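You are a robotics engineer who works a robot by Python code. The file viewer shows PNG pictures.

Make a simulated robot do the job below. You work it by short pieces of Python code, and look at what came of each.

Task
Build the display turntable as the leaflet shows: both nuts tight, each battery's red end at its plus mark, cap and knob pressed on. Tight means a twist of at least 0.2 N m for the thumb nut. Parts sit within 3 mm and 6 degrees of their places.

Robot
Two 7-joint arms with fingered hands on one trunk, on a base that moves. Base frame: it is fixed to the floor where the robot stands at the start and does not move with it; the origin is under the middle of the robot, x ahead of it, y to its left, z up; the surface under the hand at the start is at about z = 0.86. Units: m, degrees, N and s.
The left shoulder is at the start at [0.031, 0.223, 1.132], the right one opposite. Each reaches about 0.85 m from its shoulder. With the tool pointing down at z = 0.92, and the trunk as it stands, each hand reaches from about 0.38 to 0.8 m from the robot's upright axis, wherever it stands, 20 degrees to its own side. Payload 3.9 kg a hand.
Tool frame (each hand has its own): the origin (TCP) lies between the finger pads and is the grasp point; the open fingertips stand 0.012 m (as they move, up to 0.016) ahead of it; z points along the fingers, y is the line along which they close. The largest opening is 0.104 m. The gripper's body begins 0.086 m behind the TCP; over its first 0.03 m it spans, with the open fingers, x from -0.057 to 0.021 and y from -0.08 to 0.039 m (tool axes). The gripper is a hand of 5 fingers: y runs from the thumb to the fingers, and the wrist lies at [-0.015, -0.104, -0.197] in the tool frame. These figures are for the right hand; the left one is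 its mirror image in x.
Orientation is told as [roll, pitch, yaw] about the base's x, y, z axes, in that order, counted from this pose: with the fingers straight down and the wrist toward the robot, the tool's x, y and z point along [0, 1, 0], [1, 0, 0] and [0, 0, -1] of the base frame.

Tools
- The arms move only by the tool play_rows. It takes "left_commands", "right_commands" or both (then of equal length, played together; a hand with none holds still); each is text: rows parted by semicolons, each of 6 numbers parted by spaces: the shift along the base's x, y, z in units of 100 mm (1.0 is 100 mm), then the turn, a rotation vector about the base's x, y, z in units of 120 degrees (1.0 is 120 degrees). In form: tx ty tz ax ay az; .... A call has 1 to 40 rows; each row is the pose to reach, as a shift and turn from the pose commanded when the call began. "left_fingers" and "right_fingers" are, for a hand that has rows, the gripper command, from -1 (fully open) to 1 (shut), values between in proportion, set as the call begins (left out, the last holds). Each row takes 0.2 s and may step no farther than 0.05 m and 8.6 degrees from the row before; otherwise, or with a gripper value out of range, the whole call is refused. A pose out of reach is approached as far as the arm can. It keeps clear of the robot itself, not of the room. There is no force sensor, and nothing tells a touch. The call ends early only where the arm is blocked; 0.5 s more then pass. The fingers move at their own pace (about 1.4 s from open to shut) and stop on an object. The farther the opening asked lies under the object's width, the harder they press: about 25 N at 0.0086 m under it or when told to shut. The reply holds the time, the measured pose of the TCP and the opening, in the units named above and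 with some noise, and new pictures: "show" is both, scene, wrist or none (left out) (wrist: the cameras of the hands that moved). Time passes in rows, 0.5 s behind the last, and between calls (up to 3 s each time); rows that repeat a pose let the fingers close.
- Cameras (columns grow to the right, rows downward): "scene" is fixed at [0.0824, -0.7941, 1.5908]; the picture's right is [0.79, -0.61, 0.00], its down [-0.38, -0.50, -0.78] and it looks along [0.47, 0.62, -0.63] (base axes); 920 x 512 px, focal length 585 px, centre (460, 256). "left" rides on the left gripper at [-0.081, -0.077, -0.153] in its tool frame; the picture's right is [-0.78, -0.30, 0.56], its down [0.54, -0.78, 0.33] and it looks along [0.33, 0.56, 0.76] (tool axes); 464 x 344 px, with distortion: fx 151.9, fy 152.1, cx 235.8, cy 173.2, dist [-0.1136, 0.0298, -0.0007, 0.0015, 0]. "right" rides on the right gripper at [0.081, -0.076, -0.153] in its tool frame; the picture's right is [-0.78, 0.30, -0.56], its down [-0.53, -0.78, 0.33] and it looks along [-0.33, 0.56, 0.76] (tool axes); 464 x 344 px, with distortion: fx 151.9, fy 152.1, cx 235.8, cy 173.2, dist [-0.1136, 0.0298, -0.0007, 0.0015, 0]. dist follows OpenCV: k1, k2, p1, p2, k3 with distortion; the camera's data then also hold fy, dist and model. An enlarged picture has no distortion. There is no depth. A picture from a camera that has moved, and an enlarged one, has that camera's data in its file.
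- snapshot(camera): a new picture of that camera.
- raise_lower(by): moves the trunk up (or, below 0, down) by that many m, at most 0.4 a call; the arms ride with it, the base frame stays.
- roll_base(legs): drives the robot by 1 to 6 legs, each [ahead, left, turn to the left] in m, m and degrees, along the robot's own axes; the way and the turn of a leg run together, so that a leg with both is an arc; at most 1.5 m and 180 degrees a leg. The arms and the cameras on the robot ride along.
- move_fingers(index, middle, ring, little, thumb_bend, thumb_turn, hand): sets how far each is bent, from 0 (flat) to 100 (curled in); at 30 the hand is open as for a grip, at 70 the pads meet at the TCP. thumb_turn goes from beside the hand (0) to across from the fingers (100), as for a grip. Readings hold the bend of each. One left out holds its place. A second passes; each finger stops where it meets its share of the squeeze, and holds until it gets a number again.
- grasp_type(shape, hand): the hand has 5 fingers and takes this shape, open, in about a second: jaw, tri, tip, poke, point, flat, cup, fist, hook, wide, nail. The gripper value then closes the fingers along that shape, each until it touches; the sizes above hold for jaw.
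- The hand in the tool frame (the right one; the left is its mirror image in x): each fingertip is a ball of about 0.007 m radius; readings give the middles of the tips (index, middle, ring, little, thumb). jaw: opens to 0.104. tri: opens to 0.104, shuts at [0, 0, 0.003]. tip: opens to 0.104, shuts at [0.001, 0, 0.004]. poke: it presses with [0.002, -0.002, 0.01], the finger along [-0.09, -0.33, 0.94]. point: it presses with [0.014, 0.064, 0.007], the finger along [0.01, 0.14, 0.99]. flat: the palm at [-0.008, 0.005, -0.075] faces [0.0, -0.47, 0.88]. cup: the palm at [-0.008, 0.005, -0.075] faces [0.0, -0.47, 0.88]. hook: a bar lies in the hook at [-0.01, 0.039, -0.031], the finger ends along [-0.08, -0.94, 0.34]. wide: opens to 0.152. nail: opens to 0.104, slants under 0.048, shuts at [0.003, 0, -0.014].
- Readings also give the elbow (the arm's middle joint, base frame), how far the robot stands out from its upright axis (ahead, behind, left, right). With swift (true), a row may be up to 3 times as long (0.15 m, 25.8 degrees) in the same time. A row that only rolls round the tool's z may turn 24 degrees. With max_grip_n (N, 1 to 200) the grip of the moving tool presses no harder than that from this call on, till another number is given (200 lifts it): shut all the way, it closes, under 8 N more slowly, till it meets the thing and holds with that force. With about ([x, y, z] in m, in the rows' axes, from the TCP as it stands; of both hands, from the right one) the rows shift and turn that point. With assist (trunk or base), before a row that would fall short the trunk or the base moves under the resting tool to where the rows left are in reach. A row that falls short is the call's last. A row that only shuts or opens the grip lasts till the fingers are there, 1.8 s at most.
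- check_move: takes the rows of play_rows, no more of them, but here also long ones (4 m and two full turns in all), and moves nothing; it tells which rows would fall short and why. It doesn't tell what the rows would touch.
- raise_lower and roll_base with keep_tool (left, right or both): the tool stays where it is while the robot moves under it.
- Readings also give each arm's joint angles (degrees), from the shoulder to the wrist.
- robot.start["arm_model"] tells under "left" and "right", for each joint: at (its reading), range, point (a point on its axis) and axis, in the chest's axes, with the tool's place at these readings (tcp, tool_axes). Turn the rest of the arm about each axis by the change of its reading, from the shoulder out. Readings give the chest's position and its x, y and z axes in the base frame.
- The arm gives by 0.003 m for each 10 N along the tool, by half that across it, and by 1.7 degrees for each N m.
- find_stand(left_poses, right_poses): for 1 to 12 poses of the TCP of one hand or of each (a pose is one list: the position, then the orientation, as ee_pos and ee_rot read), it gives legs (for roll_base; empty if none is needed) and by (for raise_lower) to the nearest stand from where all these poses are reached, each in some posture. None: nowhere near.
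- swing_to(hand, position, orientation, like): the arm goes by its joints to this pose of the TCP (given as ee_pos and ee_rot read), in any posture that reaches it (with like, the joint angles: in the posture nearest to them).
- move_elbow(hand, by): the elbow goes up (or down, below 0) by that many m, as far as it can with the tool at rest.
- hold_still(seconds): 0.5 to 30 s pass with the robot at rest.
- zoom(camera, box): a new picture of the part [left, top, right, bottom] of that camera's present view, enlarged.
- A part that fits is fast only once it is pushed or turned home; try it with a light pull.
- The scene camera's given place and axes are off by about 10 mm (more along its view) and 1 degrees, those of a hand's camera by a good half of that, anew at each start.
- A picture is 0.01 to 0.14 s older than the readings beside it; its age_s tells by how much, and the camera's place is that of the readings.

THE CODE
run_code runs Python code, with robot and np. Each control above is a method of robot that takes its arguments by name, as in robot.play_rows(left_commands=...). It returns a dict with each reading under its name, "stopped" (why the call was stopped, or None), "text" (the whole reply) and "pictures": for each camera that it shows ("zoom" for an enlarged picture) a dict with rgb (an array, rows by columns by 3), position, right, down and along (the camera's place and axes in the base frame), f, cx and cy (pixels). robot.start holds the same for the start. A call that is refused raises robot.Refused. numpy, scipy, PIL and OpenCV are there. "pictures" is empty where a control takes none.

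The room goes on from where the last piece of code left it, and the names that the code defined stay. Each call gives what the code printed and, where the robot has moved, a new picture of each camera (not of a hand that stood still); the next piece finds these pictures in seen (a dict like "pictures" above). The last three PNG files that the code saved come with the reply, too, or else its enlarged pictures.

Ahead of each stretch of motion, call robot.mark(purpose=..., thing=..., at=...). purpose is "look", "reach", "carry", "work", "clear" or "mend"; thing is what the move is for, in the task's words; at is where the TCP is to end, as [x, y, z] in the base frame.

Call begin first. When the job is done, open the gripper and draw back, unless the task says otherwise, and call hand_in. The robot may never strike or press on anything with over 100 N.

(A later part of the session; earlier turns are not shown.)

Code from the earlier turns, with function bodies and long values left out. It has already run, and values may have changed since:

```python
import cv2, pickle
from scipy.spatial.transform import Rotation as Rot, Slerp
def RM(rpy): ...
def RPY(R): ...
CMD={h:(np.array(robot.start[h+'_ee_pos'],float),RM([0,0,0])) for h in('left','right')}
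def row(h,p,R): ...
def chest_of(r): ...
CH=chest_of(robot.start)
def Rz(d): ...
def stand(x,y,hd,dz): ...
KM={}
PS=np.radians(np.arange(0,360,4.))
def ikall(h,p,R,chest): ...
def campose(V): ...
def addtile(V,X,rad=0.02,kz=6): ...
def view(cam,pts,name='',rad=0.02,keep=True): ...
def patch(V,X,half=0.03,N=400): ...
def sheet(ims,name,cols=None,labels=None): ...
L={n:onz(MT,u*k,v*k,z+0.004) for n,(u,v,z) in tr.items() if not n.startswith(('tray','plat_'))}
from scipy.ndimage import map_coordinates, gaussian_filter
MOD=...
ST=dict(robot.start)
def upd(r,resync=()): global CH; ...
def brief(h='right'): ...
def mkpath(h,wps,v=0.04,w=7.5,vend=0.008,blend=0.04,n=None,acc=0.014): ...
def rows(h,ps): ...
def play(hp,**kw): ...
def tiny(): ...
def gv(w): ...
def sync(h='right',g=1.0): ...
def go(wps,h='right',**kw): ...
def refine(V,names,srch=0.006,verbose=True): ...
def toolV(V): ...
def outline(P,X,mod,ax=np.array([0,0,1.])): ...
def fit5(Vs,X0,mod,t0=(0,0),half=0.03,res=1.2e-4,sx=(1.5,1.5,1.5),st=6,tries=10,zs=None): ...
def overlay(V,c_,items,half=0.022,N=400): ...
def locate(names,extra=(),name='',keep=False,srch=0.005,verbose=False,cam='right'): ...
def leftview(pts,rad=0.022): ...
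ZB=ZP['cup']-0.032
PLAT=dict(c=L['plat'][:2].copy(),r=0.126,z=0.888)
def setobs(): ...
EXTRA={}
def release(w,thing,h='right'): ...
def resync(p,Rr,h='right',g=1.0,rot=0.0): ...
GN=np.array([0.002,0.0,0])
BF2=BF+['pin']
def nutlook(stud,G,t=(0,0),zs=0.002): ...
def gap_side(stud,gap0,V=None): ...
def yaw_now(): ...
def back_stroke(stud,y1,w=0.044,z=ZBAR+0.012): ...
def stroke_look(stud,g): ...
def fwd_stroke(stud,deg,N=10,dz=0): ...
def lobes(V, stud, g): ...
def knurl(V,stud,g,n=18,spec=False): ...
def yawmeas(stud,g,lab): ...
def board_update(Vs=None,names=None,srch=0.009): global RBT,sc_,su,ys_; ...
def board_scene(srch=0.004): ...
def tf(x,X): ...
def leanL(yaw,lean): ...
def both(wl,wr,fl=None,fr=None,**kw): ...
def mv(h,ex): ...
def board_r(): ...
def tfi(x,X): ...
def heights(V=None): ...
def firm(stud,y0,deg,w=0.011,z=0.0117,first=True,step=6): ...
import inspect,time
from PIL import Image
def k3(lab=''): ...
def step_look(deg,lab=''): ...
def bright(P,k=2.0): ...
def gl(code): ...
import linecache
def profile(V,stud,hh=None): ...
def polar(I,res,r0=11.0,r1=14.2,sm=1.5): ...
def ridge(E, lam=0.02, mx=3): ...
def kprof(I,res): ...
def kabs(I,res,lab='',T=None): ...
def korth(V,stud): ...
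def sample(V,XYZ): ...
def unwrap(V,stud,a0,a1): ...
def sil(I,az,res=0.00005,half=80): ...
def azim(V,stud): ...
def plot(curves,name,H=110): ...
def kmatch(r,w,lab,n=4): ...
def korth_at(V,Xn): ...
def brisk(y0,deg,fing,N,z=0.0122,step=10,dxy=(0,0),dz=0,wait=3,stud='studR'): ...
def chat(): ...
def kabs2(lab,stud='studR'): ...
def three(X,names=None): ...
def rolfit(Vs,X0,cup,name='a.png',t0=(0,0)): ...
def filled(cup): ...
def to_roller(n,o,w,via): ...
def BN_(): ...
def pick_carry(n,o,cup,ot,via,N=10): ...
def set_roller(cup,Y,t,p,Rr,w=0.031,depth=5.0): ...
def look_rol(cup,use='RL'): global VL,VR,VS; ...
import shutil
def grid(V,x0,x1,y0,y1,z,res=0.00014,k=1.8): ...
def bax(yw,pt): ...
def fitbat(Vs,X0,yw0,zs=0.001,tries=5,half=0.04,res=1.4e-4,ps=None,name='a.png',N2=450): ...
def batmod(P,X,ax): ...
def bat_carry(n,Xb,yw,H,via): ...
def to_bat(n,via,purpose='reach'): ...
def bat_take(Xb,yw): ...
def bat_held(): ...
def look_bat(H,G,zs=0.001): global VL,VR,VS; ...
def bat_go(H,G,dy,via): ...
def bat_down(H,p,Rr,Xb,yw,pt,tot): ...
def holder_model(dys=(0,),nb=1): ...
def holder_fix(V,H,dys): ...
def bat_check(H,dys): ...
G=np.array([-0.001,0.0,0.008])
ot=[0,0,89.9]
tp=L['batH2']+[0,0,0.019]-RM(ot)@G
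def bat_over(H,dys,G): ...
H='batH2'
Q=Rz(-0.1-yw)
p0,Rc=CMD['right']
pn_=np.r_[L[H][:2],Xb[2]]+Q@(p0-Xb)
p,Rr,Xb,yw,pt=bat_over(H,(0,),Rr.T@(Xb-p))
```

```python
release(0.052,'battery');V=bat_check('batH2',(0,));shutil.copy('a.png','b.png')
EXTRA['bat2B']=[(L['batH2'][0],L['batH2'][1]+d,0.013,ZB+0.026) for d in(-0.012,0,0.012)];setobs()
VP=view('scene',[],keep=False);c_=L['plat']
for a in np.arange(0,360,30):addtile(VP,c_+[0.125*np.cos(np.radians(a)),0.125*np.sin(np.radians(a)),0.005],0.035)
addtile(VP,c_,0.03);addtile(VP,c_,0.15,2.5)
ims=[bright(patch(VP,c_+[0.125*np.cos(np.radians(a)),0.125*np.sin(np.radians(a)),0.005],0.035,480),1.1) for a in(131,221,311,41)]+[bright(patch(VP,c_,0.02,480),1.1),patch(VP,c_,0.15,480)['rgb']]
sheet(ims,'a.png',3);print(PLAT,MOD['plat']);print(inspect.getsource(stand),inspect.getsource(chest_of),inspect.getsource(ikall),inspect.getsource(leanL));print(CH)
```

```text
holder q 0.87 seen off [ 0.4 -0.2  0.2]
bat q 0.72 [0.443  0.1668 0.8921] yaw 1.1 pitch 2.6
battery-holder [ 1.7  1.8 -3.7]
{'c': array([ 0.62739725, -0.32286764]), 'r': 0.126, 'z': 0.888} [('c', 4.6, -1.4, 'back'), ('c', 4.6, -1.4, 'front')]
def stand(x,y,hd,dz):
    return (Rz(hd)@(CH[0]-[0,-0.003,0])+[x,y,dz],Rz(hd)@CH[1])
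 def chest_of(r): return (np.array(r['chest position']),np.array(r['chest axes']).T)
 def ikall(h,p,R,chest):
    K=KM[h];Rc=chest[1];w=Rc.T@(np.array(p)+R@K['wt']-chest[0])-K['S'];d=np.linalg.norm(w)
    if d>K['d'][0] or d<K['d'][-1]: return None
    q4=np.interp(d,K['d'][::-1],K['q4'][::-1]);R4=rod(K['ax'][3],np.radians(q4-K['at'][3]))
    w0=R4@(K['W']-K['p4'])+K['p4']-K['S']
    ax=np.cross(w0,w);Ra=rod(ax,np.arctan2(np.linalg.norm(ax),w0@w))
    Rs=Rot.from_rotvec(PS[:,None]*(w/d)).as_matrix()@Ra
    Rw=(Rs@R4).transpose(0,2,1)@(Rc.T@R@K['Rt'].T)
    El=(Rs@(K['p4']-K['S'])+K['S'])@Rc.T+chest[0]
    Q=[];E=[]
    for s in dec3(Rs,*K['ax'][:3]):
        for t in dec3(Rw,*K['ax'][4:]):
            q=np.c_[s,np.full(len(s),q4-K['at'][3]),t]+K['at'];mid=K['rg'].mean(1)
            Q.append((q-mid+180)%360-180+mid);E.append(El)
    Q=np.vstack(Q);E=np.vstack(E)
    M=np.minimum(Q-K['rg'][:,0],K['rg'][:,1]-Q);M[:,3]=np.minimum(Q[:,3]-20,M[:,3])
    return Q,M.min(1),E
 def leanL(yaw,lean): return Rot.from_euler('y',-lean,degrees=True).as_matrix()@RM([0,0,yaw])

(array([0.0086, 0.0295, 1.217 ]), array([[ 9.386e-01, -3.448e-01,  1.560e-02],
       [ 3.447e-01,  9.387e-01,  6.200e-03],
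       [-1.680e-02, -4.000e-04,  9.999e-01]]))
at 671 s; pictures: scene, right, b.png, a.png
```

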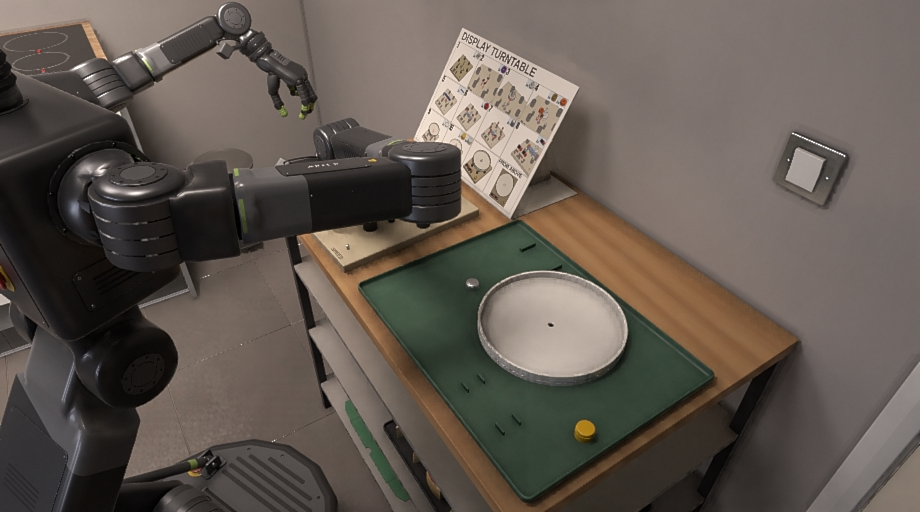

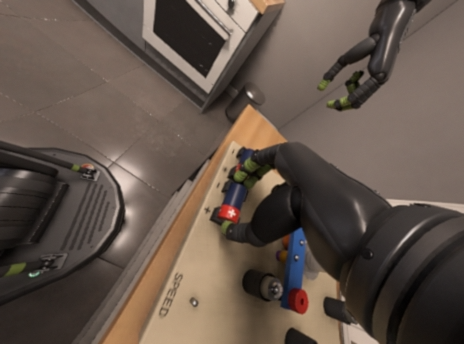

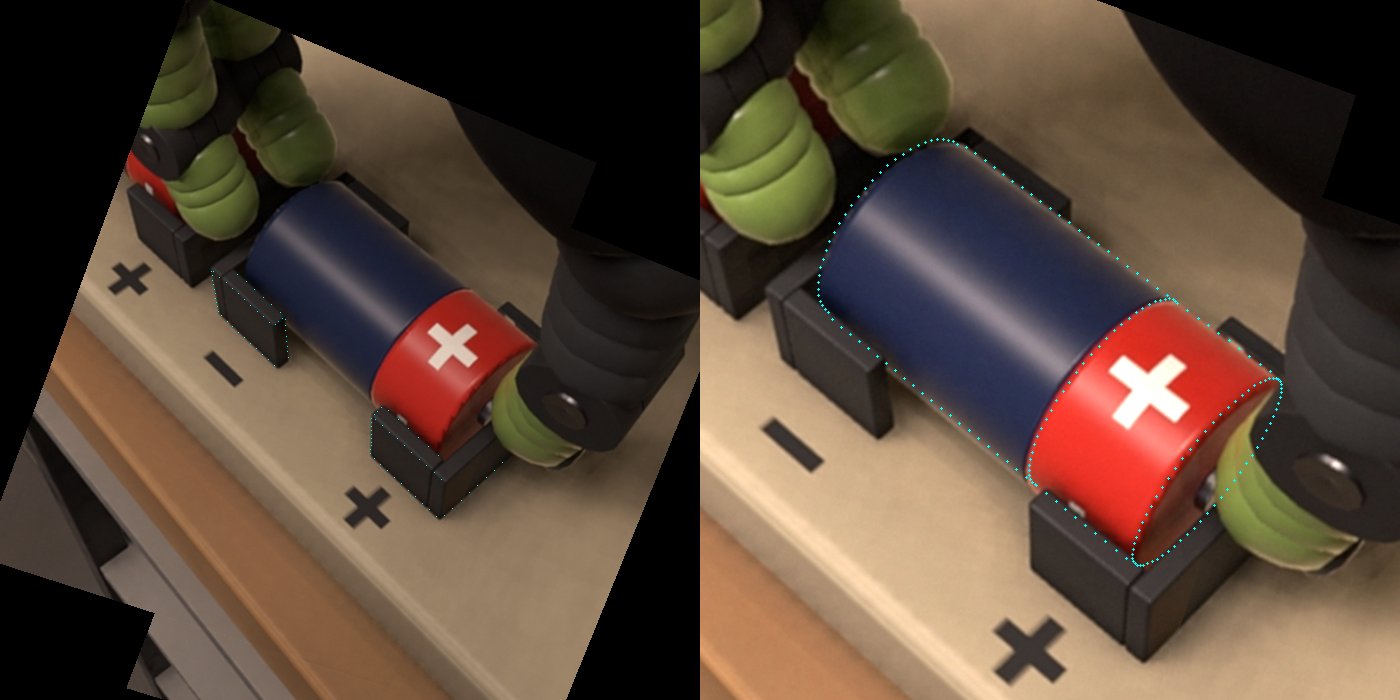

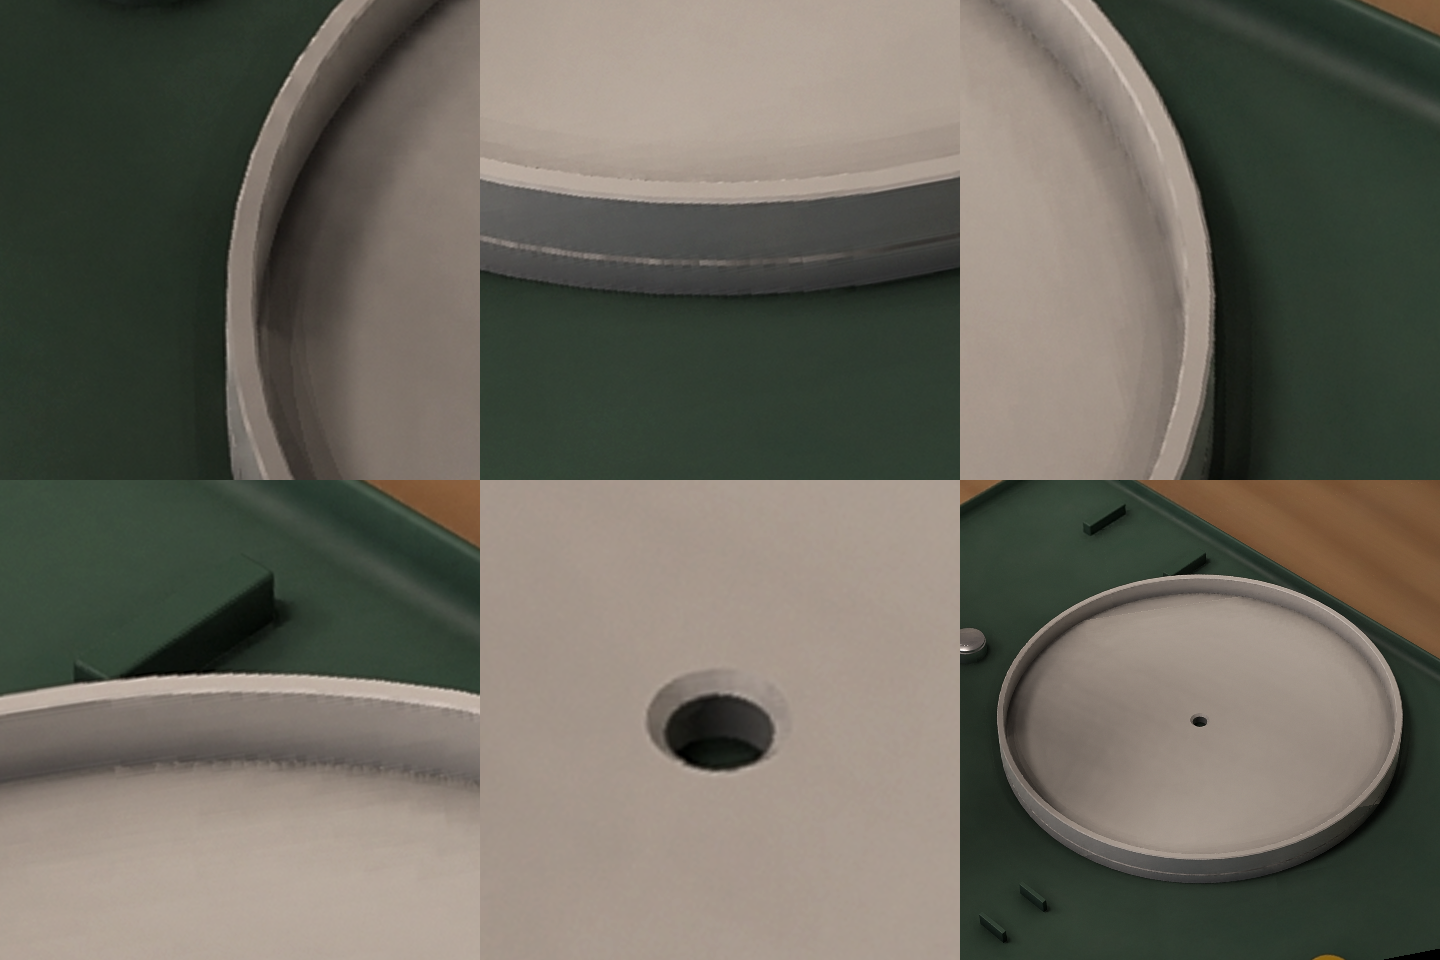

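```python
RIMM=lambda zt:[('c',126,zt,'full'),('c',122,zt,'full')]
def fit_rim(Vs,X0,mod,t0=(0,0),half=0.15,res=3e-4,**kw): return fit5(Vs,X0,mod,t0,half=half,res=res,**kw)
for ro in(124,125,126,127):
  for zt in (12,14,16):
    P=patch(VP,c_,0.15,1200);im=np.sqrt(P['rgb'].astype(float).mean(2));gx,gy=gaussian_filter(im,1.2,order=(0,1)),gaussian_filter(im,1.2,order=(1,0))
    pts,nm=outline(P,c_,[('c',ro,zt,'full')]);sc=[np.abs(map_coordinates(gx,[pts[:,1]+dv,pts[:,0]+du],order=1)*nm[:,0]+map_coordinates(gy,[pts[:,1]+dv,pts[:,0]+du],order=1)*nm[:,1]).mean() for du in(-2,-1,0,1,2) for dv in(-1,0,1)]
    print((ro,zt,round(max(sc),2)),end=' ')
print()
fL=lambda Q:np.ones(len(Q),bool)
def mg(h,p,o,ch,q0=None):
    r=ikall(h,np.array(p),RM(o) if np.ndim(o)==1 else o,ch)
    if r is None:return -99
    Q,M,E=r;sg=1 if h=='right' else -1
    return M.max().round()
print(ST['left_joint angles'],ST['right_joint angles'],KM['left']['d'][[0,-1]])
def grips(c,phi,z): 
    u=np.array([np.cos(np.radians(phi)),np.sin(np.radians(phi)),0]);return np.r_[c[:2],z]+0.124*u,np.r_[c[:2],z]-0.124*u
for hd in(20,5,-10,-25):
    ch=(Rz(hd-20.2)@(CH[0]-[0.029,0.0365,0])+[0.029,0.0365,0],Rz(hd-20.2)@CH[1]);print('heading',hd)
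    for nm_,c,z in(('pick',L['plat'],0.885),('lift',L['plat'],0.99),('over',L['pin'],0.99),('place',L['pin'],0.952)):
        print('  ',nm_,[(phi,int(mg('left',grips(c,phi,z)[0],[0,0,phi-180],ch)),int(mg('right',grips(c,phi,z)[1],[0,0,phi-180],ch))) for phi in(90,105,120,135,150,165)])
tiny()
```

```text
(124, 12, np.float64(0.37)) (124, 14, np.float64(0.67)) (124, 16, np.float64(0.32)) (125, 12, np.float64(0.38)) (125, 14, np.float64(1.2)) (125, 16, np.float64(0.24)) (126, 12, np.float64(0.62)) (126, 14, np.float64(0.37)) (126, 16, np.float64(0.19)) (127, 12, np.float64(0.52)) (127, 14, np.float64(0.06)) (127, 16, np.float64(0.24)) 
[68.6, 32.2, -47.4, 61.2, 83.5, -78.3, -44.3] [84.1, 35.3, -101.3, 104.2, 80.3, -39.3, 0.7] [0.62982984 0.23399513]
heading 20
   pick [(90, -99, 34), (105, -99, 41), (120, -99, 45), (135, -99, 43), (150, -99, 41), (165, -99, 39)]
   lift [(90, -99, 32), (105, -99, 34), (120, -99, 39), (135, -99, 46), (150, -99, 47), (165, -99, 45)]
   over [(90, -99, 15), (105, 22, 19), (120, 46, 24), (135, 51, 28), (150, 47, 35), (165, 41, 35)]
   place [(90, -99, 18), (105, 20, 21), (120, 45, 25), (135, 51, 31), (150, 48, 37), (165, 42, 34)]
heading 5
   pick [(90, -99, 31), (105, -99, 28), (120, -99, 25), (135, -12, 21), (150, -21, 18), (165, -99, 14)]
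   lift [(90, -99, 27), (105, -99, 35), (120, -10, 32), (135, -7, 29), (150, -14, 26), (165, -99, 24)]
   over [(90, 22, 12), (105, 48, 14), (120, 57, 13), (135, 43, 9), (150, 33, 1), (165, 27, -99)]
   place [(90, 20, 13), (105, 47, 14), (120, 58, 11), (135, 44, 5), (150, 34, -5), (165, 28, -99)]
heading -10
   pick [(90, -99, -99), (105, 4, -99), (120, 17, -99), (135, 14, -99), (150, 6, -99), (165, -7, -99)]
   lift [(90, -99, 3), (105, 15, -99), (120, 19, -99), (135, 16, -99), (150, 8, -99), (165, -4, -99)]
   over [(90, 43, -99), (105, 50, -99), (120, 42, -99), (135, 29, -99), (150, 20, -99), (165, 15, -99)]
   place [(90, 46, -99), (105, 53, -99), (120, 43, -99), (135, 30, -99), (150, 21, -99), (165, 16, -99)]
heading -25
   pick [(90, 14, -99), (105, 39, -99), (120, 40, -99), (135, 35, -99), (150, 27, -99), (165, 17, -99)]
   lift [(90, 23, -99), (105, 42, -99), (120, 42, -99), (135, 37, -99), (150, 29, -99), (165, 18, -99)]
   over [(90, 45, -99), (105, 45, -99), (120, 31, -99), (135, 19, -99), (150, 9, -99), (165, 3, -99)]
   place [(90, 49, -99), (105, 46, -99), (120, 32, -99), (135, 20, -99), (150, 10, -99), (165, 5, -99)]
at 671 s; pictures: none, as the robot has not moved
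```

```python
print({k:v for k,v in ST.items() if not k.startswith(('left','right','pictures','text'))})
print({k:v for k,v in robot.start.items() if 'chest' in k or 'stand' in k or 'trunk' in k})
PS_full=PS.copy();print(len(PS))
def gpose(c,ang,z,kind_,lean,r=0.123):
    # hand on the rim at azimuth ang; 'out': thumb outside; lean: wrist toward the robot about the closing line
    u=np.array([np.cos(np.radians(ang)),np.sin(np.radians(ang)),0]);yaw=ang+180 if kind_=='out' else ang;R_=RM([0,0,yaw]);y_=R_[:,1]
    s_=np.sign(np.cross(y_,[0,0,1.])[0]) or 1
    return np.r_[c[:2],z]+r*u,Rot.from_rotvec(-s_*np.radians(lean)*y_).as_matrix()@R_
print(gpose(L['plat'],90,0.885,'out',15)[1][:,2],gpose(L['plat'],-90,0.885,'out',15)[1][:,2])
def chest_at(x,y,hd): return (Rz(hd-20.2)@(CH[0]-[0.029,0.0365,0])+[x,y,0],Rz(hd-20.2)@CH[1])
import itertools;t0_=time.time();out=[]
for x,y,hd in itertools.product((0.03,0.06),(-0.18,-0.12,-0.06,0),(-10,0,10,20)):
    ch=chest_at(x,y,hd)
    for kR,lean in(('out',0),('out',12),('in',0)):
        sc={}
        for nm_,c,zs in(('pick',L['plat'],(0.885,0.97)),('place',L['pin'],(0.952,))):
            sc[nm_]=max((min(min(mg('left',*gpose(c,phi,z,'out',lean),ch),mg('right',*gpose(c,phi+180,z,kR,lean),ch)) for z in zs),phi) for phi in((70,80,90,100,110) if kR=='out' else (105,120,135)))
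        out.append((min(sc['pick'][0],sc['place'][0]),x,y,hd,kR,lean,sc['pick'],sc['place']))
for o_ in sorted(out,reverse=True)[:22]:print(*[tuple(map(float,v)) if isinstance(v,tuple) else v for v in o_])
print(time.time()-t0_);tiny()
```

```text
{'stopped': None, 'time_s': 671.4, 'trunk travel left (down, up)': [-0.328, 0.063], 'robot x, y, heading': [0.029, 0.0365, 20.2], 'stands out': [0.673, 0.347, 0.463, 0.464], 'chest position': [0.0086, 0.0295, 1.217], 'chest axes': [[0.9386, 0.3447, -0.0168], [-0.3448, 0.9387, -0.0004], [0.0156, 0.0062, 0.9999]], 'arm_model': {'left': {'at': [105.44, 11.43, -72.66, 91.7, 64.64, -101.46, 73.87], 'range': [[-66.0, 170.0], [-23.0, 147.0], [-147.0, 147.0], [2.0, 144.0], [-164.0, 164.0], [-115.0, 115.0], [-172.0, 172.0]], 'point': [[0.0393, 0.1556, 0.0003], [0.0393, 0.2251, 0.0002], [0.1322, 0.2446, 0.0259], [0.3508, 0.2714, 0.0925], [0.377, 0.1838, 0.13], [0.3923, -0.0096, 0.1982], [0.4286, -0.0097, 0.1568]], 'axis': [[-0.0001, -1.0, 0.0018], [-0.2668, 0.0017, 0.9637], [-0.9447, -0.1985, -0.2612], [0.3116, -0.2938, -0.9037], [-0.0745, 0.9405, -0.3315], [-0.7225, -0.28, -0.6321], [-0.6588, 0.0017, 0.7523]], 'slides': [False, False, False, False, False, False, False], 'tcp': [0.511, -0.0251, 0.0092], 'tool_axes': [[-0.0007, 1.0, -0.0028], [0.9973, 0.0009, 0.0734], [0.0734, -0.0028, -0.9973]]}, 'right': {'at': [26.82, 116.4, -3.12, 129.4, 99.65, -59.93, 39.46], 'range': [[-66.0, 170.0], [-23.0, 147.0], [-147.0, 147.0], [2.0, 144.0], [-164.0, 164.0], [-115.0, 115.0], [-172.0, 172.0]], 'point': [[0.0393, -0.1515, 0.0008], [0.0393, -0.221, 0.001], [0.0195, -0.309, 0.0401], [-0.0083, -0.5147, 0.1396], [0.0808, -0.4756, 0.1569], [0.252, -0.3626, 0.1697], [0.2883, -0.3627, 0.1284]], 'axis': [[-0.0001, -1.0, 0.0018], [-0.8922, -0.0007, -0.4517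], [-0.2009, -0.895, 0.3982], [-0.3555, 0.4454, 0.8217], [0.8329, 0.5499, 0.0622], [0.4777, -0.7712, 0.4207], [0.6591, -0.002, -0.7521]], 'slides': [False, False, False, False, False, False, False], 'tcp': [0.3707, -0.3481, -0.0193], 'tool_axes': [[0.0003, 1.0, -0.0024], [0.9973, -0.0002, 0.0737], [0.0737, -0.0024, -0.9973]]}}}
{'trunk travel left (down, up)': [-0.25, 0.141], 'stands out': [0.579, 0.394, 0.333, 0.599], 'chest position': [-0.0084, -0.0018, 1.135], 'chest axes': [[0.9973, 0.0001, -0.0737], [0.0, 1.0, 0.0018], [0.0737, -0.0018, 0.9973]]}
90
[ 2.58819045e-01 -5.74693726e-17 -9.65925826e-01] [ 2.58819045e-01 -5.74693726e-17 -9.65925826e-01]
25.0 0.06 -0.12 0 out 12 (29.0, 90.0) (25.0, 90.0)
24.0 0.06 -0.18 10 out 12 (28.0, 100.0) (24.0, 100.0)
23.0 0.06 -0.06 -10 out 12 (23.0, 80.0) (25.0, 70.0)
19.0 0.03 -0.12 0 out 12 (19.0, 90.0) (20.0, 90.0)
18.0 0.06 -0.06 0 out 12 (18.0, 90.0) (35.0, 90.0)
18.0 0.06 -0.12 10 out 12 (18.0, 100.0) (36.0, 100.0)
17.0 0.06 -0.18 20 out 12 (17.0, 110.0) (27.0, 110.0)
15.0 0.06 -0.12 -10 out 12 (35.0, 80.0) (15.0, 70.0)
13.0 0.06 -0.18 0 out 12 (39.0, 90.0) (13.0, 90.0)
12.0 0.03 -0.12 10 out 12 (12.0, 100.0) (27.0, 100.0)
11.0 0.06 -0.12 0 out 0 (11.0, 90.0) (18.0, 90.0)
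10.0 0.06 -0.12 10 out 0 (10.0, 100.0) (20.0, 100.0)
9.0 0.03 -0.12 -10 out 12 (21.0, 80.0) (9.0, 80.0)
9.0 0.03 -0.18 20 out 12 (11.0, 110.0) (9.0, 110.0)
8.0 0.06 -0.12 -10 out 0 (12.0, 80.0) (8.0, 80.0)
7.0 0.06 -0.06 10 out 12 (7.0, 100.0) (46.0, 100.0)
7.0 0.06 -0.12 20 out 12 (7.0, 110.0) (40.0, 110.0)
7.0 0.03 -0.18 10 out 12 (22.0, 100.0) (7.0, 100.0)
3.0 0.06 -0.06 10 in 0 (10.0, 120.0) (3.0, 105.0)
2.0 0.06 0 0 in 0 (12.0, 120.0) (2.0, 105.0)
2.0 0.03 -0.18 0 out 12 (29.0, 90.0) (2.0, 90.0)
1.0 0.06 -0.12 20 out 0 (1.0, 110.0) (20.0, 110.0)
5.448843240737915
at 671 s; pictures: none, as the robot has not moved
```

```python
CH0=(np.array(robot.start['chest position']),np.array(robot.start['chest axes']).T)
def chest0(x,y,hd): return (Rz(hd)@CH0[0]+[x,y,0],Rz(hd)@CH0[1])
def mq(h,p,R_,ch):
    r=ikall(h,np.array(p),RM(R_) if np.ndim(R_)==1 else R_,ch)
    if r is None:return -99
    Q,M,E=r;M=np.where(Q[:,0]>20,M,-98);i=M.argmax();return int(M[i])
for nm0,chf in(('trunk +0.08',chest_at),('trunk 0',chest0)):
  for x,y,hd in((0.035,-0.11,0),(0.035,-0.14,5),(0.045,-0.11,0)):
    ch=chf(x,y,hd)
    for lean in(0,8,12):
        phi=90+hd
        print(nm0,(x,y,hd),lean,[(mq('left',*gpose(c,phi,z,'out',lean),ch),mq('right',*gpose(c,phi+180,z,'out',lean),ch)) for c,z in((L['plat'],0.885),(L['plat'],0.98),((L['plat']+L['pin'])/2,0.99),(L['pin'],0.99),(L['pin'],0.95))])
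    print('    knob R',[(yw,mq('right',L['knob'],[0,0,yw],ch),mq('right',L['speed']+[0,0,0.01],[0,0,yw],ch)) for yw in(0,30,60,90)])
    print('    cap R',[(yw,mq('right',L['cap'],[0,0,yw],ch),mq('right',L['pin']+[0,0,0.005],[0,0,yw],ch)) for yw in(0,30,60,90)],'L',[(yw,mq('left',L['cap'],[0,0,yw],ch),mq('left',L['pin']+[0,0,0.005],[0,0,yw],ch)) for yw in(0,-30,-60,-90)])
r=robot.snapshot(camera='scene');Image.fromarray(r['pictures']['scene']['rgb'][300:,100:520]).resize((1260,636),Image.LANCZOS).save('a.png')
Vs_=view('scene',[],keep=False);C_,R_=campose(Vs_)
for u,v in((337,490),(330,470),(300,450),(250,441)):
    d=R_@np.array([(u-460)/585,(v-256)/585,1]);print([(z,np.round((C_+d*(z-C_[2])/d[2])[:2]-[0.029,0.0365],3)) for z in(0.15,0.25)])
```

```text
trunk +0.08 (0.035, -0.11, 0) 0 [(-99, -99), (0, -99), (34, 34), (6, 9), (2, 6)]
trunk +0.08 (0.035, -0.11, 0) 8 [(13, 10), (22, 20), (45, 45), (25, 21), (23, 20)]
trunk +0.08 (0.035, -0.11, 0) 12 [(21, 19), (25, 27), (50, 50), (31, 23), (29, 22)]
    knob R [(0, 43, 14), (30, 53, 23), (60, 54, 29), (90, 36, 28)]
    cap R [(0, 46, -99), (30, 52, -6), (60, 51, -99), (90, 39, -99)] L [(0, 29, 48), (-30, 36, 56), (-60, 36, 52), (-90, 29, 31)]
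trunk +0.08 (0.035, -0.14, 5) 0 [(-99, -99), (10, 7), (33, 33), (-99, -99), (-99, -99)]
trunk +0.08 (0.035, -0.14, 5) 8 [(19, 17), (22, 25), (44, 44), (17, 19), (15, 17)]
trunk +0.08 (0.035, -0.14, 5) 12 [(22, 24), (25, 32), (49, 49), (25, 23), (23, 22)]
    knob R [(0, 36, 14), (30, 46, 23), (60, 56, 29), (90, 45, 29)]
    cap R [(0, 45, -99), (30, 53, -99), (60, 55, -99), (90, 44, -99)] L [(0, 28, 54), (-30, 34, 60), (-60, 34, 43), (-90, 23, 15)]
trunk +0.08 (0.045, -0.11, 0) 0 [(-99, -99), (10, 7), (38, 38), (14, 17), (12, 14)]
trunk +0.08 (0.045, -0.11, 0) 8 [(19, 17), (25, 25), (49, 49), (29, 22), (28, 22)]
trunk +0.08 (0.045, -0.11, 0) 12 [(24, 25), (27, 32), (53, 53), (35, 24), (34, 24)]
    knob R [(0, 40, 14), (30, 51, 23), (60, 57, 29), (90, 39, 28)]
    cap R [(0, 46, -99), (30, 53, -3), (60, 53, -99), (90, 42, -99)] L [(0, 30, 46), (-30, 36, 53), (-60, 38, 55), (-90, 31, 35)]
trunk 0 (0.035, -0.11, 0) 0 [(13, 10), (13, 10), (38, 39), (14, 16), (16, 17)]
trunk 0 (0.035, -0.11, 0) 8 [(25, 27), (25, 27), (48, 49), (29, 22), (30, 23)]
trunk 0 (0.035, -0.11, 0) 12 [(28, 33), (28, 34), (51, 51), (35, 24), (36, 25)]
    knob R [(0, 35, 13), (30, 46, 23), (60, 52, 29), (90, 36, 29)]
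    cap R [(0, 43, -99), (30, 47, -2), (60, 55, -3), (90, 49, -99)] L [(0, 31, 44), (-30, 38, 51), (-60, 40, 51), (-90, 34, 38)]
trunk 0 (0.035, -0.14, 5) 0 [(19, 17), (19, 17), (38, 38), (2, 6), (5, 9)]
trunk 0 (0.035, -0.14, 5) 8 [(25, 31), (25, 32), (48, 48), (23, 22), (24, 22)]
trunk 0 (0.035, -0.14, 5) 12 [(27, 37), (27, 37), (51, 52), (30, 24), (31, 25)]
    knob R [(0, 28, 13), (30, 38, 23), (60, 51, 29), (90, 39, 30)]
    cap R [(0, 42, -99), (30, 44, -2), (60, 53, -3), (90, 53, -99)] L [(0, 30, 50), (-30, 37, 57), (-60, 37, 47), (-90, 31, 25)]
trunk 0 (0.045, -0.11, 0) 0 [(19, 17), (20, 18), (42, 43), (21, 19), (22, 19)]
trunk 0 (0.045, -0.11, 0) 8 [(27, 32), (27, 32), (49, 50), (32, 24), (35, 24)]
trunk 0 (0.045, -0.11, 0) 12 [(29, 37), (29, 38), (51, 50), (37, 26), (39, 26)]
    knob R [(0, 33, 13), (30, 43, 22), (60, 51, 29), (90, 37, 29)]
    cap R [(0, 43, -14), (30, 45, 0), (60, 54, 0), (90, 50, -99)] L [(0, 32, 41), (-30, 39, 49), (-60, 41, 52), (-90, 36, 38)]
[(0.15, array([0.279, 0.003])), (0.25, array([ 0.264, -0.054]))]
[(0.15, array([0.291, 0.066])), (0.25, array([0.274, 0.004]))]
[(0.15, array([0.251, 0.17 ])), (0.25, array([0.238, 0.101]))]
[(0.15, array([0.15 , 0.279])), (0.25, array([0.144, 0.202]))]
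at 671 s; pictures: a.png
```

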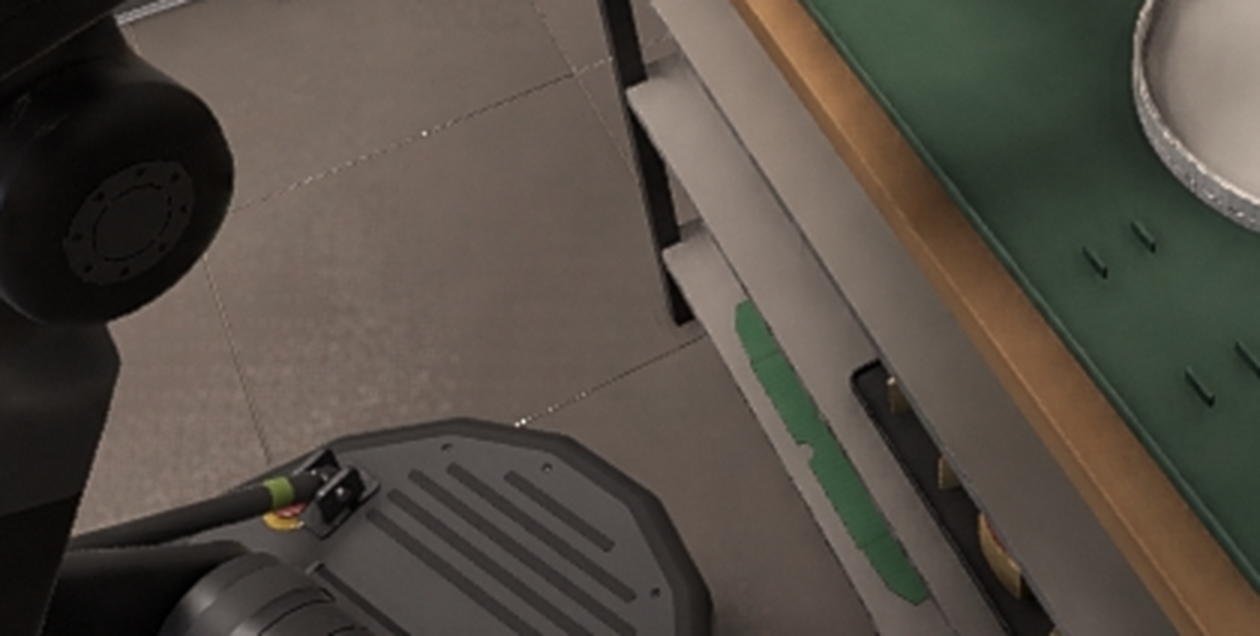

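```python
ks=sorted([k for k in linecache.cache if k.startswith('code')],key=lambda s:int(s[4:]))
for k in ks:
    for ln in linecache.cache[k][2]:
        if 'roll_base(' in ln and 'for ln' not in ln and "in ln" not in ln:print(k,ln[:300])
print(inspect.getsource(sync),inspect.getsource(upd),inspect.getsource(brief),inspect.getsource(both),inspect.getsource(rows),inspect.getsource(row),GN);tiny()
```

```text
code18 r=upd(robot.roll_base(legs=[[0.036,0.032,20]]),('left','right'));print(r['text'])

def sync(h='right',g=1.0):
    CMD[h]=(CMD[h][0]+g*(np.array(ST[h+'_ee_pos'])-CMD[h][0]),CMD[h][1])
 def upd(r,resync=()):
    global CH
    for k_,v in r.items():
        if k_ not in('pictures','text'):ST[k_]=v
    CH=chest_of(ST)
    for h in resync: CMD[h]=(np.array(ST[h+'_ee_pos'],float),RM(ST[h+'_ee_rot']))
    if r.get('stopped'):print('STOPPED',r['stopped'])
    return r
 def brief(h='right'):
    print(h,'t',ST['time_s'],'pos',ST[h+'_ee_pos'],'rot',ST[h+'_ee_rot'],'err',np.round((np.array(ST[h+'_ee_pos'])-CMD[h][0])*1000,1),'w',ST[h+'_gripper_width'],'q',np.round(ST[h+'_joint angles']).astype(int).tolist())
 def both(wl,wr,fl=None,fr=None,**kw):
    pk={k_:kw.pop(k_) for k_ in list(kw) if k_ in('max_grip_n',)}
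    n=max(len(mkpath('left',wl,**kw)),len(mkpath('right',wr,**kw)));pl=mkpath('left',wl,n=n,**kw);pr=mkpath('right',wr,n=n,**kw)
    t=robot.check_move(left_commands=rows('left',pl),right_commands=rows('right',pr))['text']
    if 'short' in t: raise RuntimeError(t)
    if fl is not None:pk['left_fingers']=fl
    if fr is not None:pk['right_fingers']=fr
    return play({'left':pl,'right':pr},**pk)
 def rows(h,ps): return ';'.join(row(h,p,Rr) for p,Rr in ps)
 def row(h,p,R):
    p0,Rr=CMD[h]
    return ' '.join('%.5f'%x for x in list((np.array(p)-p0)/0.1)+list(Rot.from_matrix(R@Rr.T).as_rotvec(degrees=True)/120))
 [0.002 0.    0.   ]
at 671 s; pictures: none, as the robot has not moved
```

```python
LEAN=5;ZP_=0.8727+0.0122
NB=np.array([0.045,-0.11]);OB=np.array(ST['robot x, y, heading'])
def to_old(p,R_): return np.r_[OB[:2],0]+Rz(OB[2])@(np.array(p)-np.r_[NB,0]),Rz(OB[2])@R_
gl_,gr_=gpose(L['plat'],90,ZP_,'out',LEAN),gpose(L['plat'],-90,ZP_,'out',LEAN)
hl,hr=to_old(gl_[0]+[-0.035,0,0.165],gl_[1]),to_old(gr_[0]+[-0.035,0,0.165],gr_[1]);print(hl[0],hr[0])
robot.mark(purpose='reach',thing='platter',at=gr_[0].tolist())
p0,Rc=CMD['right'];pL0,RL0=CMD['left']
nR=[(np.r_[p0[:2],0.985],Rc),([0.53,0.0,1.04],RM([0,0,100])),hr];nL=[(pL0+[0,0,0.03],RL0),([0.56,0.36,1.05],RM([0,0,-55])),hl]
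pr=mkpath('right',nR,blend=0.03);pl=mkpath('left',nL,n=len(pr))
print(len(pr),min(np.linalg.norm(a[0]-b[0]) for a,b in zip(pl,pr)),robot.check_move(left_commands=rows('left',pl),right_commands=rows('right',pr))['text'][:400])
tiny()
```

```text
[0.57375963 0.14117514 1.0499    ] [ 0.65870299 -0.08969415  1.0499    ]
15 0.2451964559118753 every row is in reach
left fingertips at the last pose, as now bent (base frame): [[0.576, 0.117, 1.047], [0.592, 0.123, 1.048], [0.592, 0.154, 1.109], [0.601, 0.158, 1.117], [0.568, 0.162, 1.049]]
right fingertips at the last pose, as now bent (base frame): [[0.642, -0.063, 1.045], [0.659, -0.058, 1.047], [0.68, -0.088, 1.117], [0.691, -0.085, 1.124], [0.672, -0.124, 1.047]]
at 671 s; pictures: scene
```

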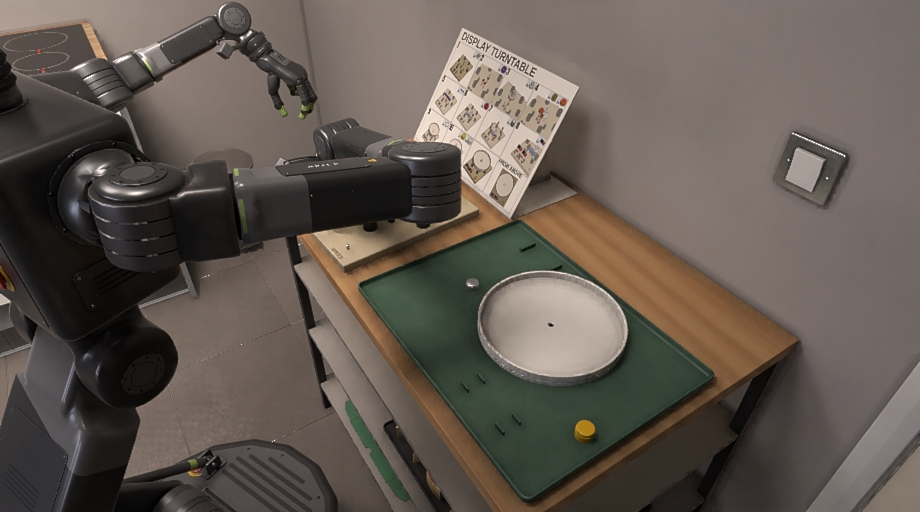

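```python
play({'left':pl,'right':pr})
r=upd(robot.roll_base(legs=[[-0.010,-0.147,-20.2]]));print(r['text'][:200].split('left_ee')[0]);N1=np.array(ST['robot x, y, heading']);print(N1)
r=upd(robot.raise_lower(by=-0.08));print(r['text'][:200].split('left_ee')[0]);N1=np.array(ST['robot x, y, heading']);print(N1,ST['chest position'])
for h in('left','right'):
    p_,R_=CMD[h];Q=Rz(N1[2]-OB[2]);CMD[h]=(np.r_[N1[:2],-0.08]+Q@(p_-np.r_[OB[:2],0]),Q@R_);brief(h);print(np.round(RPY(CMD[h][1]),1))
tiny()
```

```text
time_s: 677.8

[ 0.0499 -0.1092  0.2   ]
time_s: 679.4

[ 0.05   -0.1091  0.2   ] [0.0405, -0.1085, 1.1325]
left t 679.4 pos [0.5935, -0.1962, 0.9738] rot [5.1, 0.0, -90.0] err [-4.2  0.9  3.9] w 0.0304 q [74, -2, -41, 65, 67, -89, -40]
[  5.    0.  -89.8]
right t 679.4 pos [0.5938, -0.443, 0.9721] rot [-5.0, -0.1, 90.0] err [-4.8  0.1  2.2] w 0.0515 q [73, 45, -37, 64, 94, -103, -75]
[-5.  -0.  90.2]
at 679 s; pictures: scene, right, left
```

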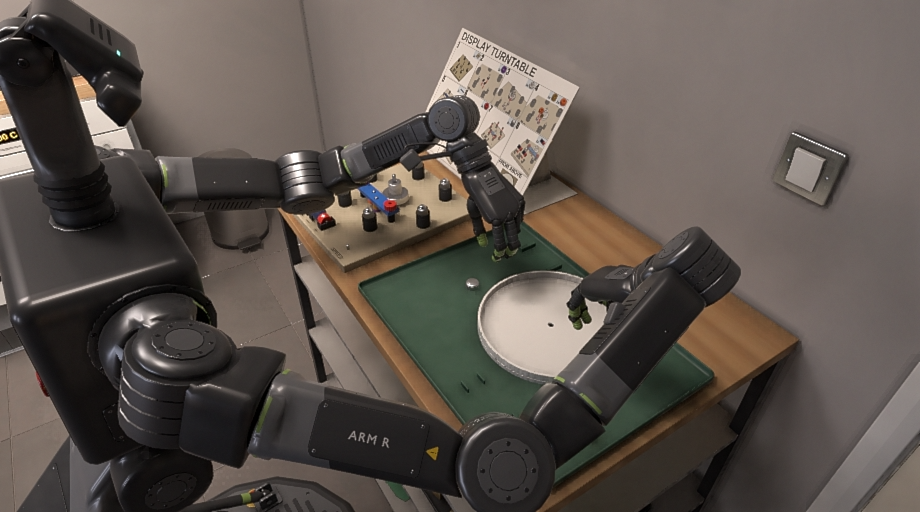

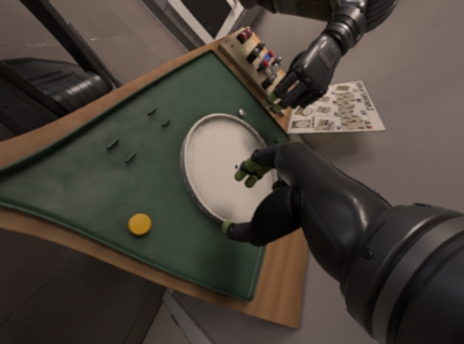

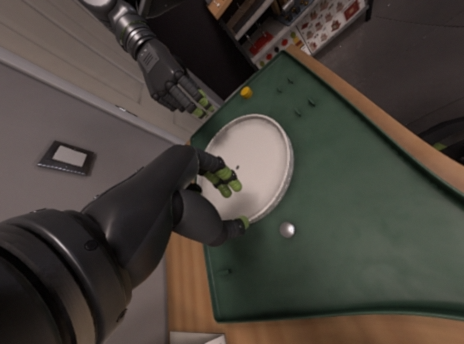

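```python
print(ST['left_elbow'],ST['right_elbow'])
TN=['plat','knob','cap','cuprR','cuprNR','cuprFR','speed']
def loc2(names=TN):
    out={}
    for h in('left','right'):
        V,p,Rr=locate(names,[],cam=h);print('   ',list(V['obs']),'rot-cmd',np.round(np.degrees(Rot.from_matrix(Rr@CMD[h][1].T).as_rotvec()),2));out[h]=(V,p,Rr)
    return out
O=loc2()
for h in O:resync(*O[h][1:],h)
def pair(c,z,dyaw=0,dL=np.zeros(3),dR=np.zeros(3)):
    a,b=gpose(c,90,z,'out',LEAN),gpose(c,-90,z,'out',LEAN);return (a[0]+dL,a[1]),(b[0]+dR,b[1])
way=[pair(L['plat'],0.91),pair(L['plat'],ZP_),pair(L['plat'],0.99),pair((L['plat']+L['pin'])/2,0.99),pair(L['pin'],0.99),pair(L['pin'],0.951),pair(L['pin'],1.0)]
print(robot.check_move(left_commands=rows('left',[w[0] for w in way]),right_commands=rows('right',[w[1] for w in way]))['text'][:500])
for h,i in(('left',0),('right',1)):
    q=np.array(ST[h+'_joint angles'])
    for w in way:
        Q,M,E=ikall(h,w[i][0],w[i][1],CH);j=np.abs(Q-q).sum(1).argmin();q=Q[j];print(h,np.round(q),np.round(M[j]),np.round(E[j],2))
RIM=[('c',125,14,'full'),('c',121,14,'full')]
ims=[]
for h in O:
    V=O[h][0]
    for a in np.arange(0,360,30):addtile(V,L['plat']+[0.123*np.cos(np.radians(a)),0.123*np.sin(np.radians(a)),0.01],0.04,4)
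    addtile(V,L['plat'],0.13,2)
    ims.append(overlay(V,L['plat'],[(L['plat'],RIM,(0,0))],half=0.16,N=700))
sheet(ims,'a.png')
```

```text
[0.3911, 0.0909, 1.0344] [0.3094, -0.5499, 1.0563]
cam [ 0.5932 -0.1975  0.9727] [  5.1   0.1 -89.9] - cmd [-4.5 -0.4  2.8] n 3
    ['plat', 'knob', 'cap'] rot-cmd [ 0.06 -0.05 -0.05]
cam [ 0.5935 -0.4437  0.973 ] [-5.  0. 90.] - cmd [-5.1 -0.6  3.1] n 6
    ['plat', 'knob', 'cap', 'cuprR', 'cuprNR', 'speed'] rot-cmd [-0.01 -0.04 -0.15]
every row is in reach
left fingertips at the last pose, as now bent (base frame): [[0.598, 0.245, 0.994], [0.615, 0.245, 0.996], [0.626, 0.274, 1.056], [0.636, 0.275, 1.064], [0.606, 0.29, 0.996]]
right fingertips at the last pose, as now bent (base frame): [[0.598, 0.054, 0.992], [0.615, 0.054, 0.994], [0.626, 0.014, 1.054], [0.637, 0.012, 1.062], [0.606, -0.013, 0.994]]
left [ 73.  -5. -43.  51.  66. -81. -51.] 18.0 [0.39 0.07 1.03]
left [ 71.  -5. -44.  50.  65. -79. -53.] 18.0 [0.38 0.07 1.01]
left [ 81.  -6. -41.  50.  68. -87. -48.] 17.0 [0.4  0.07 1.07]
left [ 75.  25. -40.  70.  86. -96. -54.] 19.0 [0.37 0.25 1.05]
left [  79.   43.  -39.   52.   93. -107.  -82.] 8.0 [0.32 0.33 1.08]
left [  74.   44.  -38.   53.   92. -104.  -84.] 11.0 [0.31 0.33 1.06]
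left [  81.   43.  -39.   51.   93. -107.  -82.] 8.0 [0.32 0.33 1.09]
right [ 72.  39. -40.  50.  91. -98. -86.] 17.0 [ 0.33 -0.53  1.05]
right [ 71.  40. -42.  49.  92. -95. -88.] 20.0 [ 0.33 -0.53  1.04]
right [  82.   40.  -43.   49.   94. -104.  -81.] 11.0 [ 0.34 -0.53  1.09]
right [ 78.  24. -45.  71.  88. -92. -51.] 23.0 [ 0.38 -0.45  1.06]
right [ 81.  -7. -45.  54.  70. -85. -42.] 16.0 [ 0.4  -0.27  1.07]
right [ 77.  -6. -47.  55.  69. -82. -43.] 17.0 [ 0.39 -0.28  1.05]
right [ 82.  -7. -45.  54.  71. -85. -41.] 16.0 [ 0.4  -0.27  1.08]
at 679 s; pictures: scene, a.png
```

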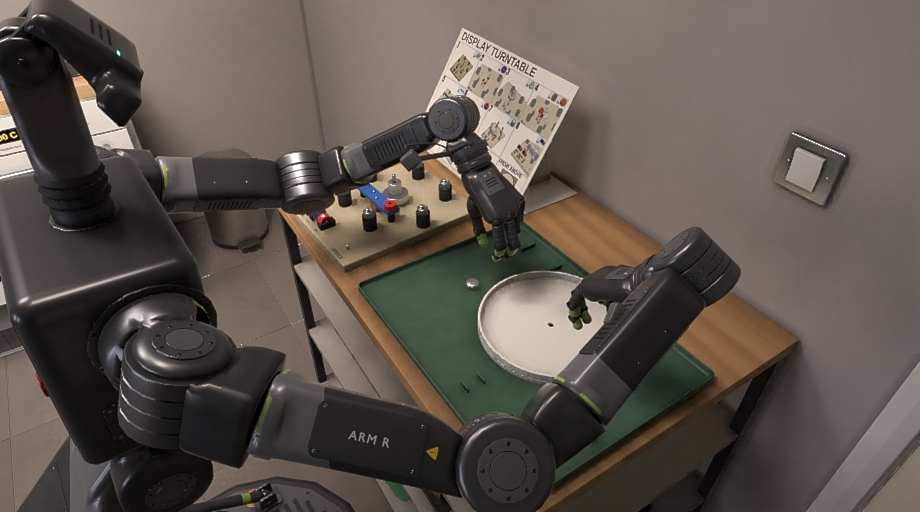

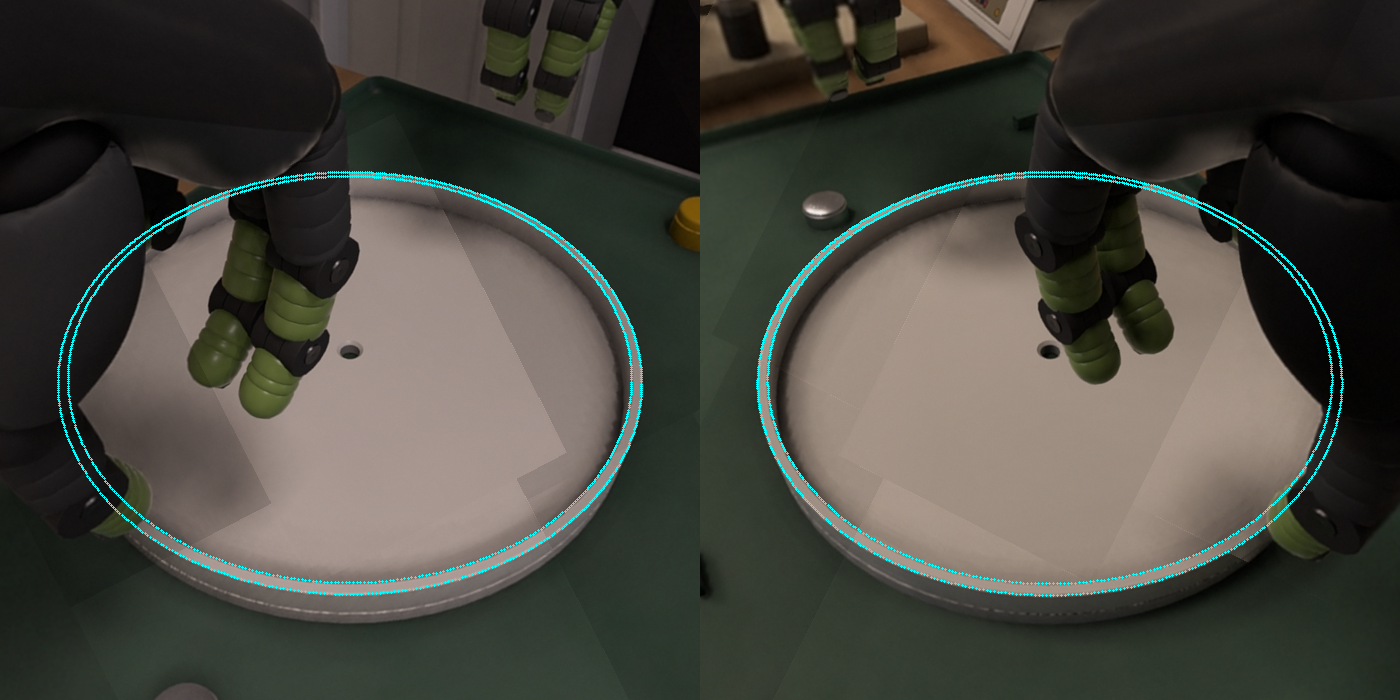

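```python
a,b=pair(L['plat'],0.903)
both([(a[0]+[-0.003,0,0.025],a[1]),a],[(b[0]+[-0.003,0,0.025],b[1]),b],fl=gv(0.026),fr=gv(0.026),vend=0.006,blend=0.02)
O=loc2();ims=[]
for h,i in(('left',0),('right',1)):
    V,p,Rr=O[h];resync(p,Rr,h);X_=pair(L['plat'],0.8867)[i][0];addtile(V,X_,0.03);ims.append(overlay(V,X_,[(L['plat'],RIM,(0,0))],half=0.04,N=600));print(h,ST[h+'_fingertips'][:2],ST[h+'_fingertips'][4],ST[h+'_elbow'])
sheet(ims,'a.png')
```

```text
cam [ 0.6283 -0.1995  0.9009] [  4.8   0.  -89.9] - cmd [ 0.9  0.4 -2.1] n 3
    ['plat', 'knob', 'cap'] rot-cmd [0.01 0.19 0.14]
cam [ 0.6286 -0.4455  0.8997] [-4.8 -0.  90.1] - cmd [ 1.2  0.4 -3.3] n 6
    ['plat', 'knob', 'cap', 'cuprR', 'cuprNR', 'speed'] rot-cmd [0.02 0.19 0.07]
left [[-0.0095, 0.0198, 0.0043], [0.0099, 0.0205, 0.0037]] [-0.0001, -0.0206, 0.0032] [0.3939, 0.0959, 1.0448]
right [[0.0088, 0.0205, 0.0033], [-0.0091, 0.0196, 0.0047]] [-0.0001, -0.0203, 0.0028] [0.3298, -0.5247, 1.0416]
at 681 s; pictures: scene, right, left, a.png
```

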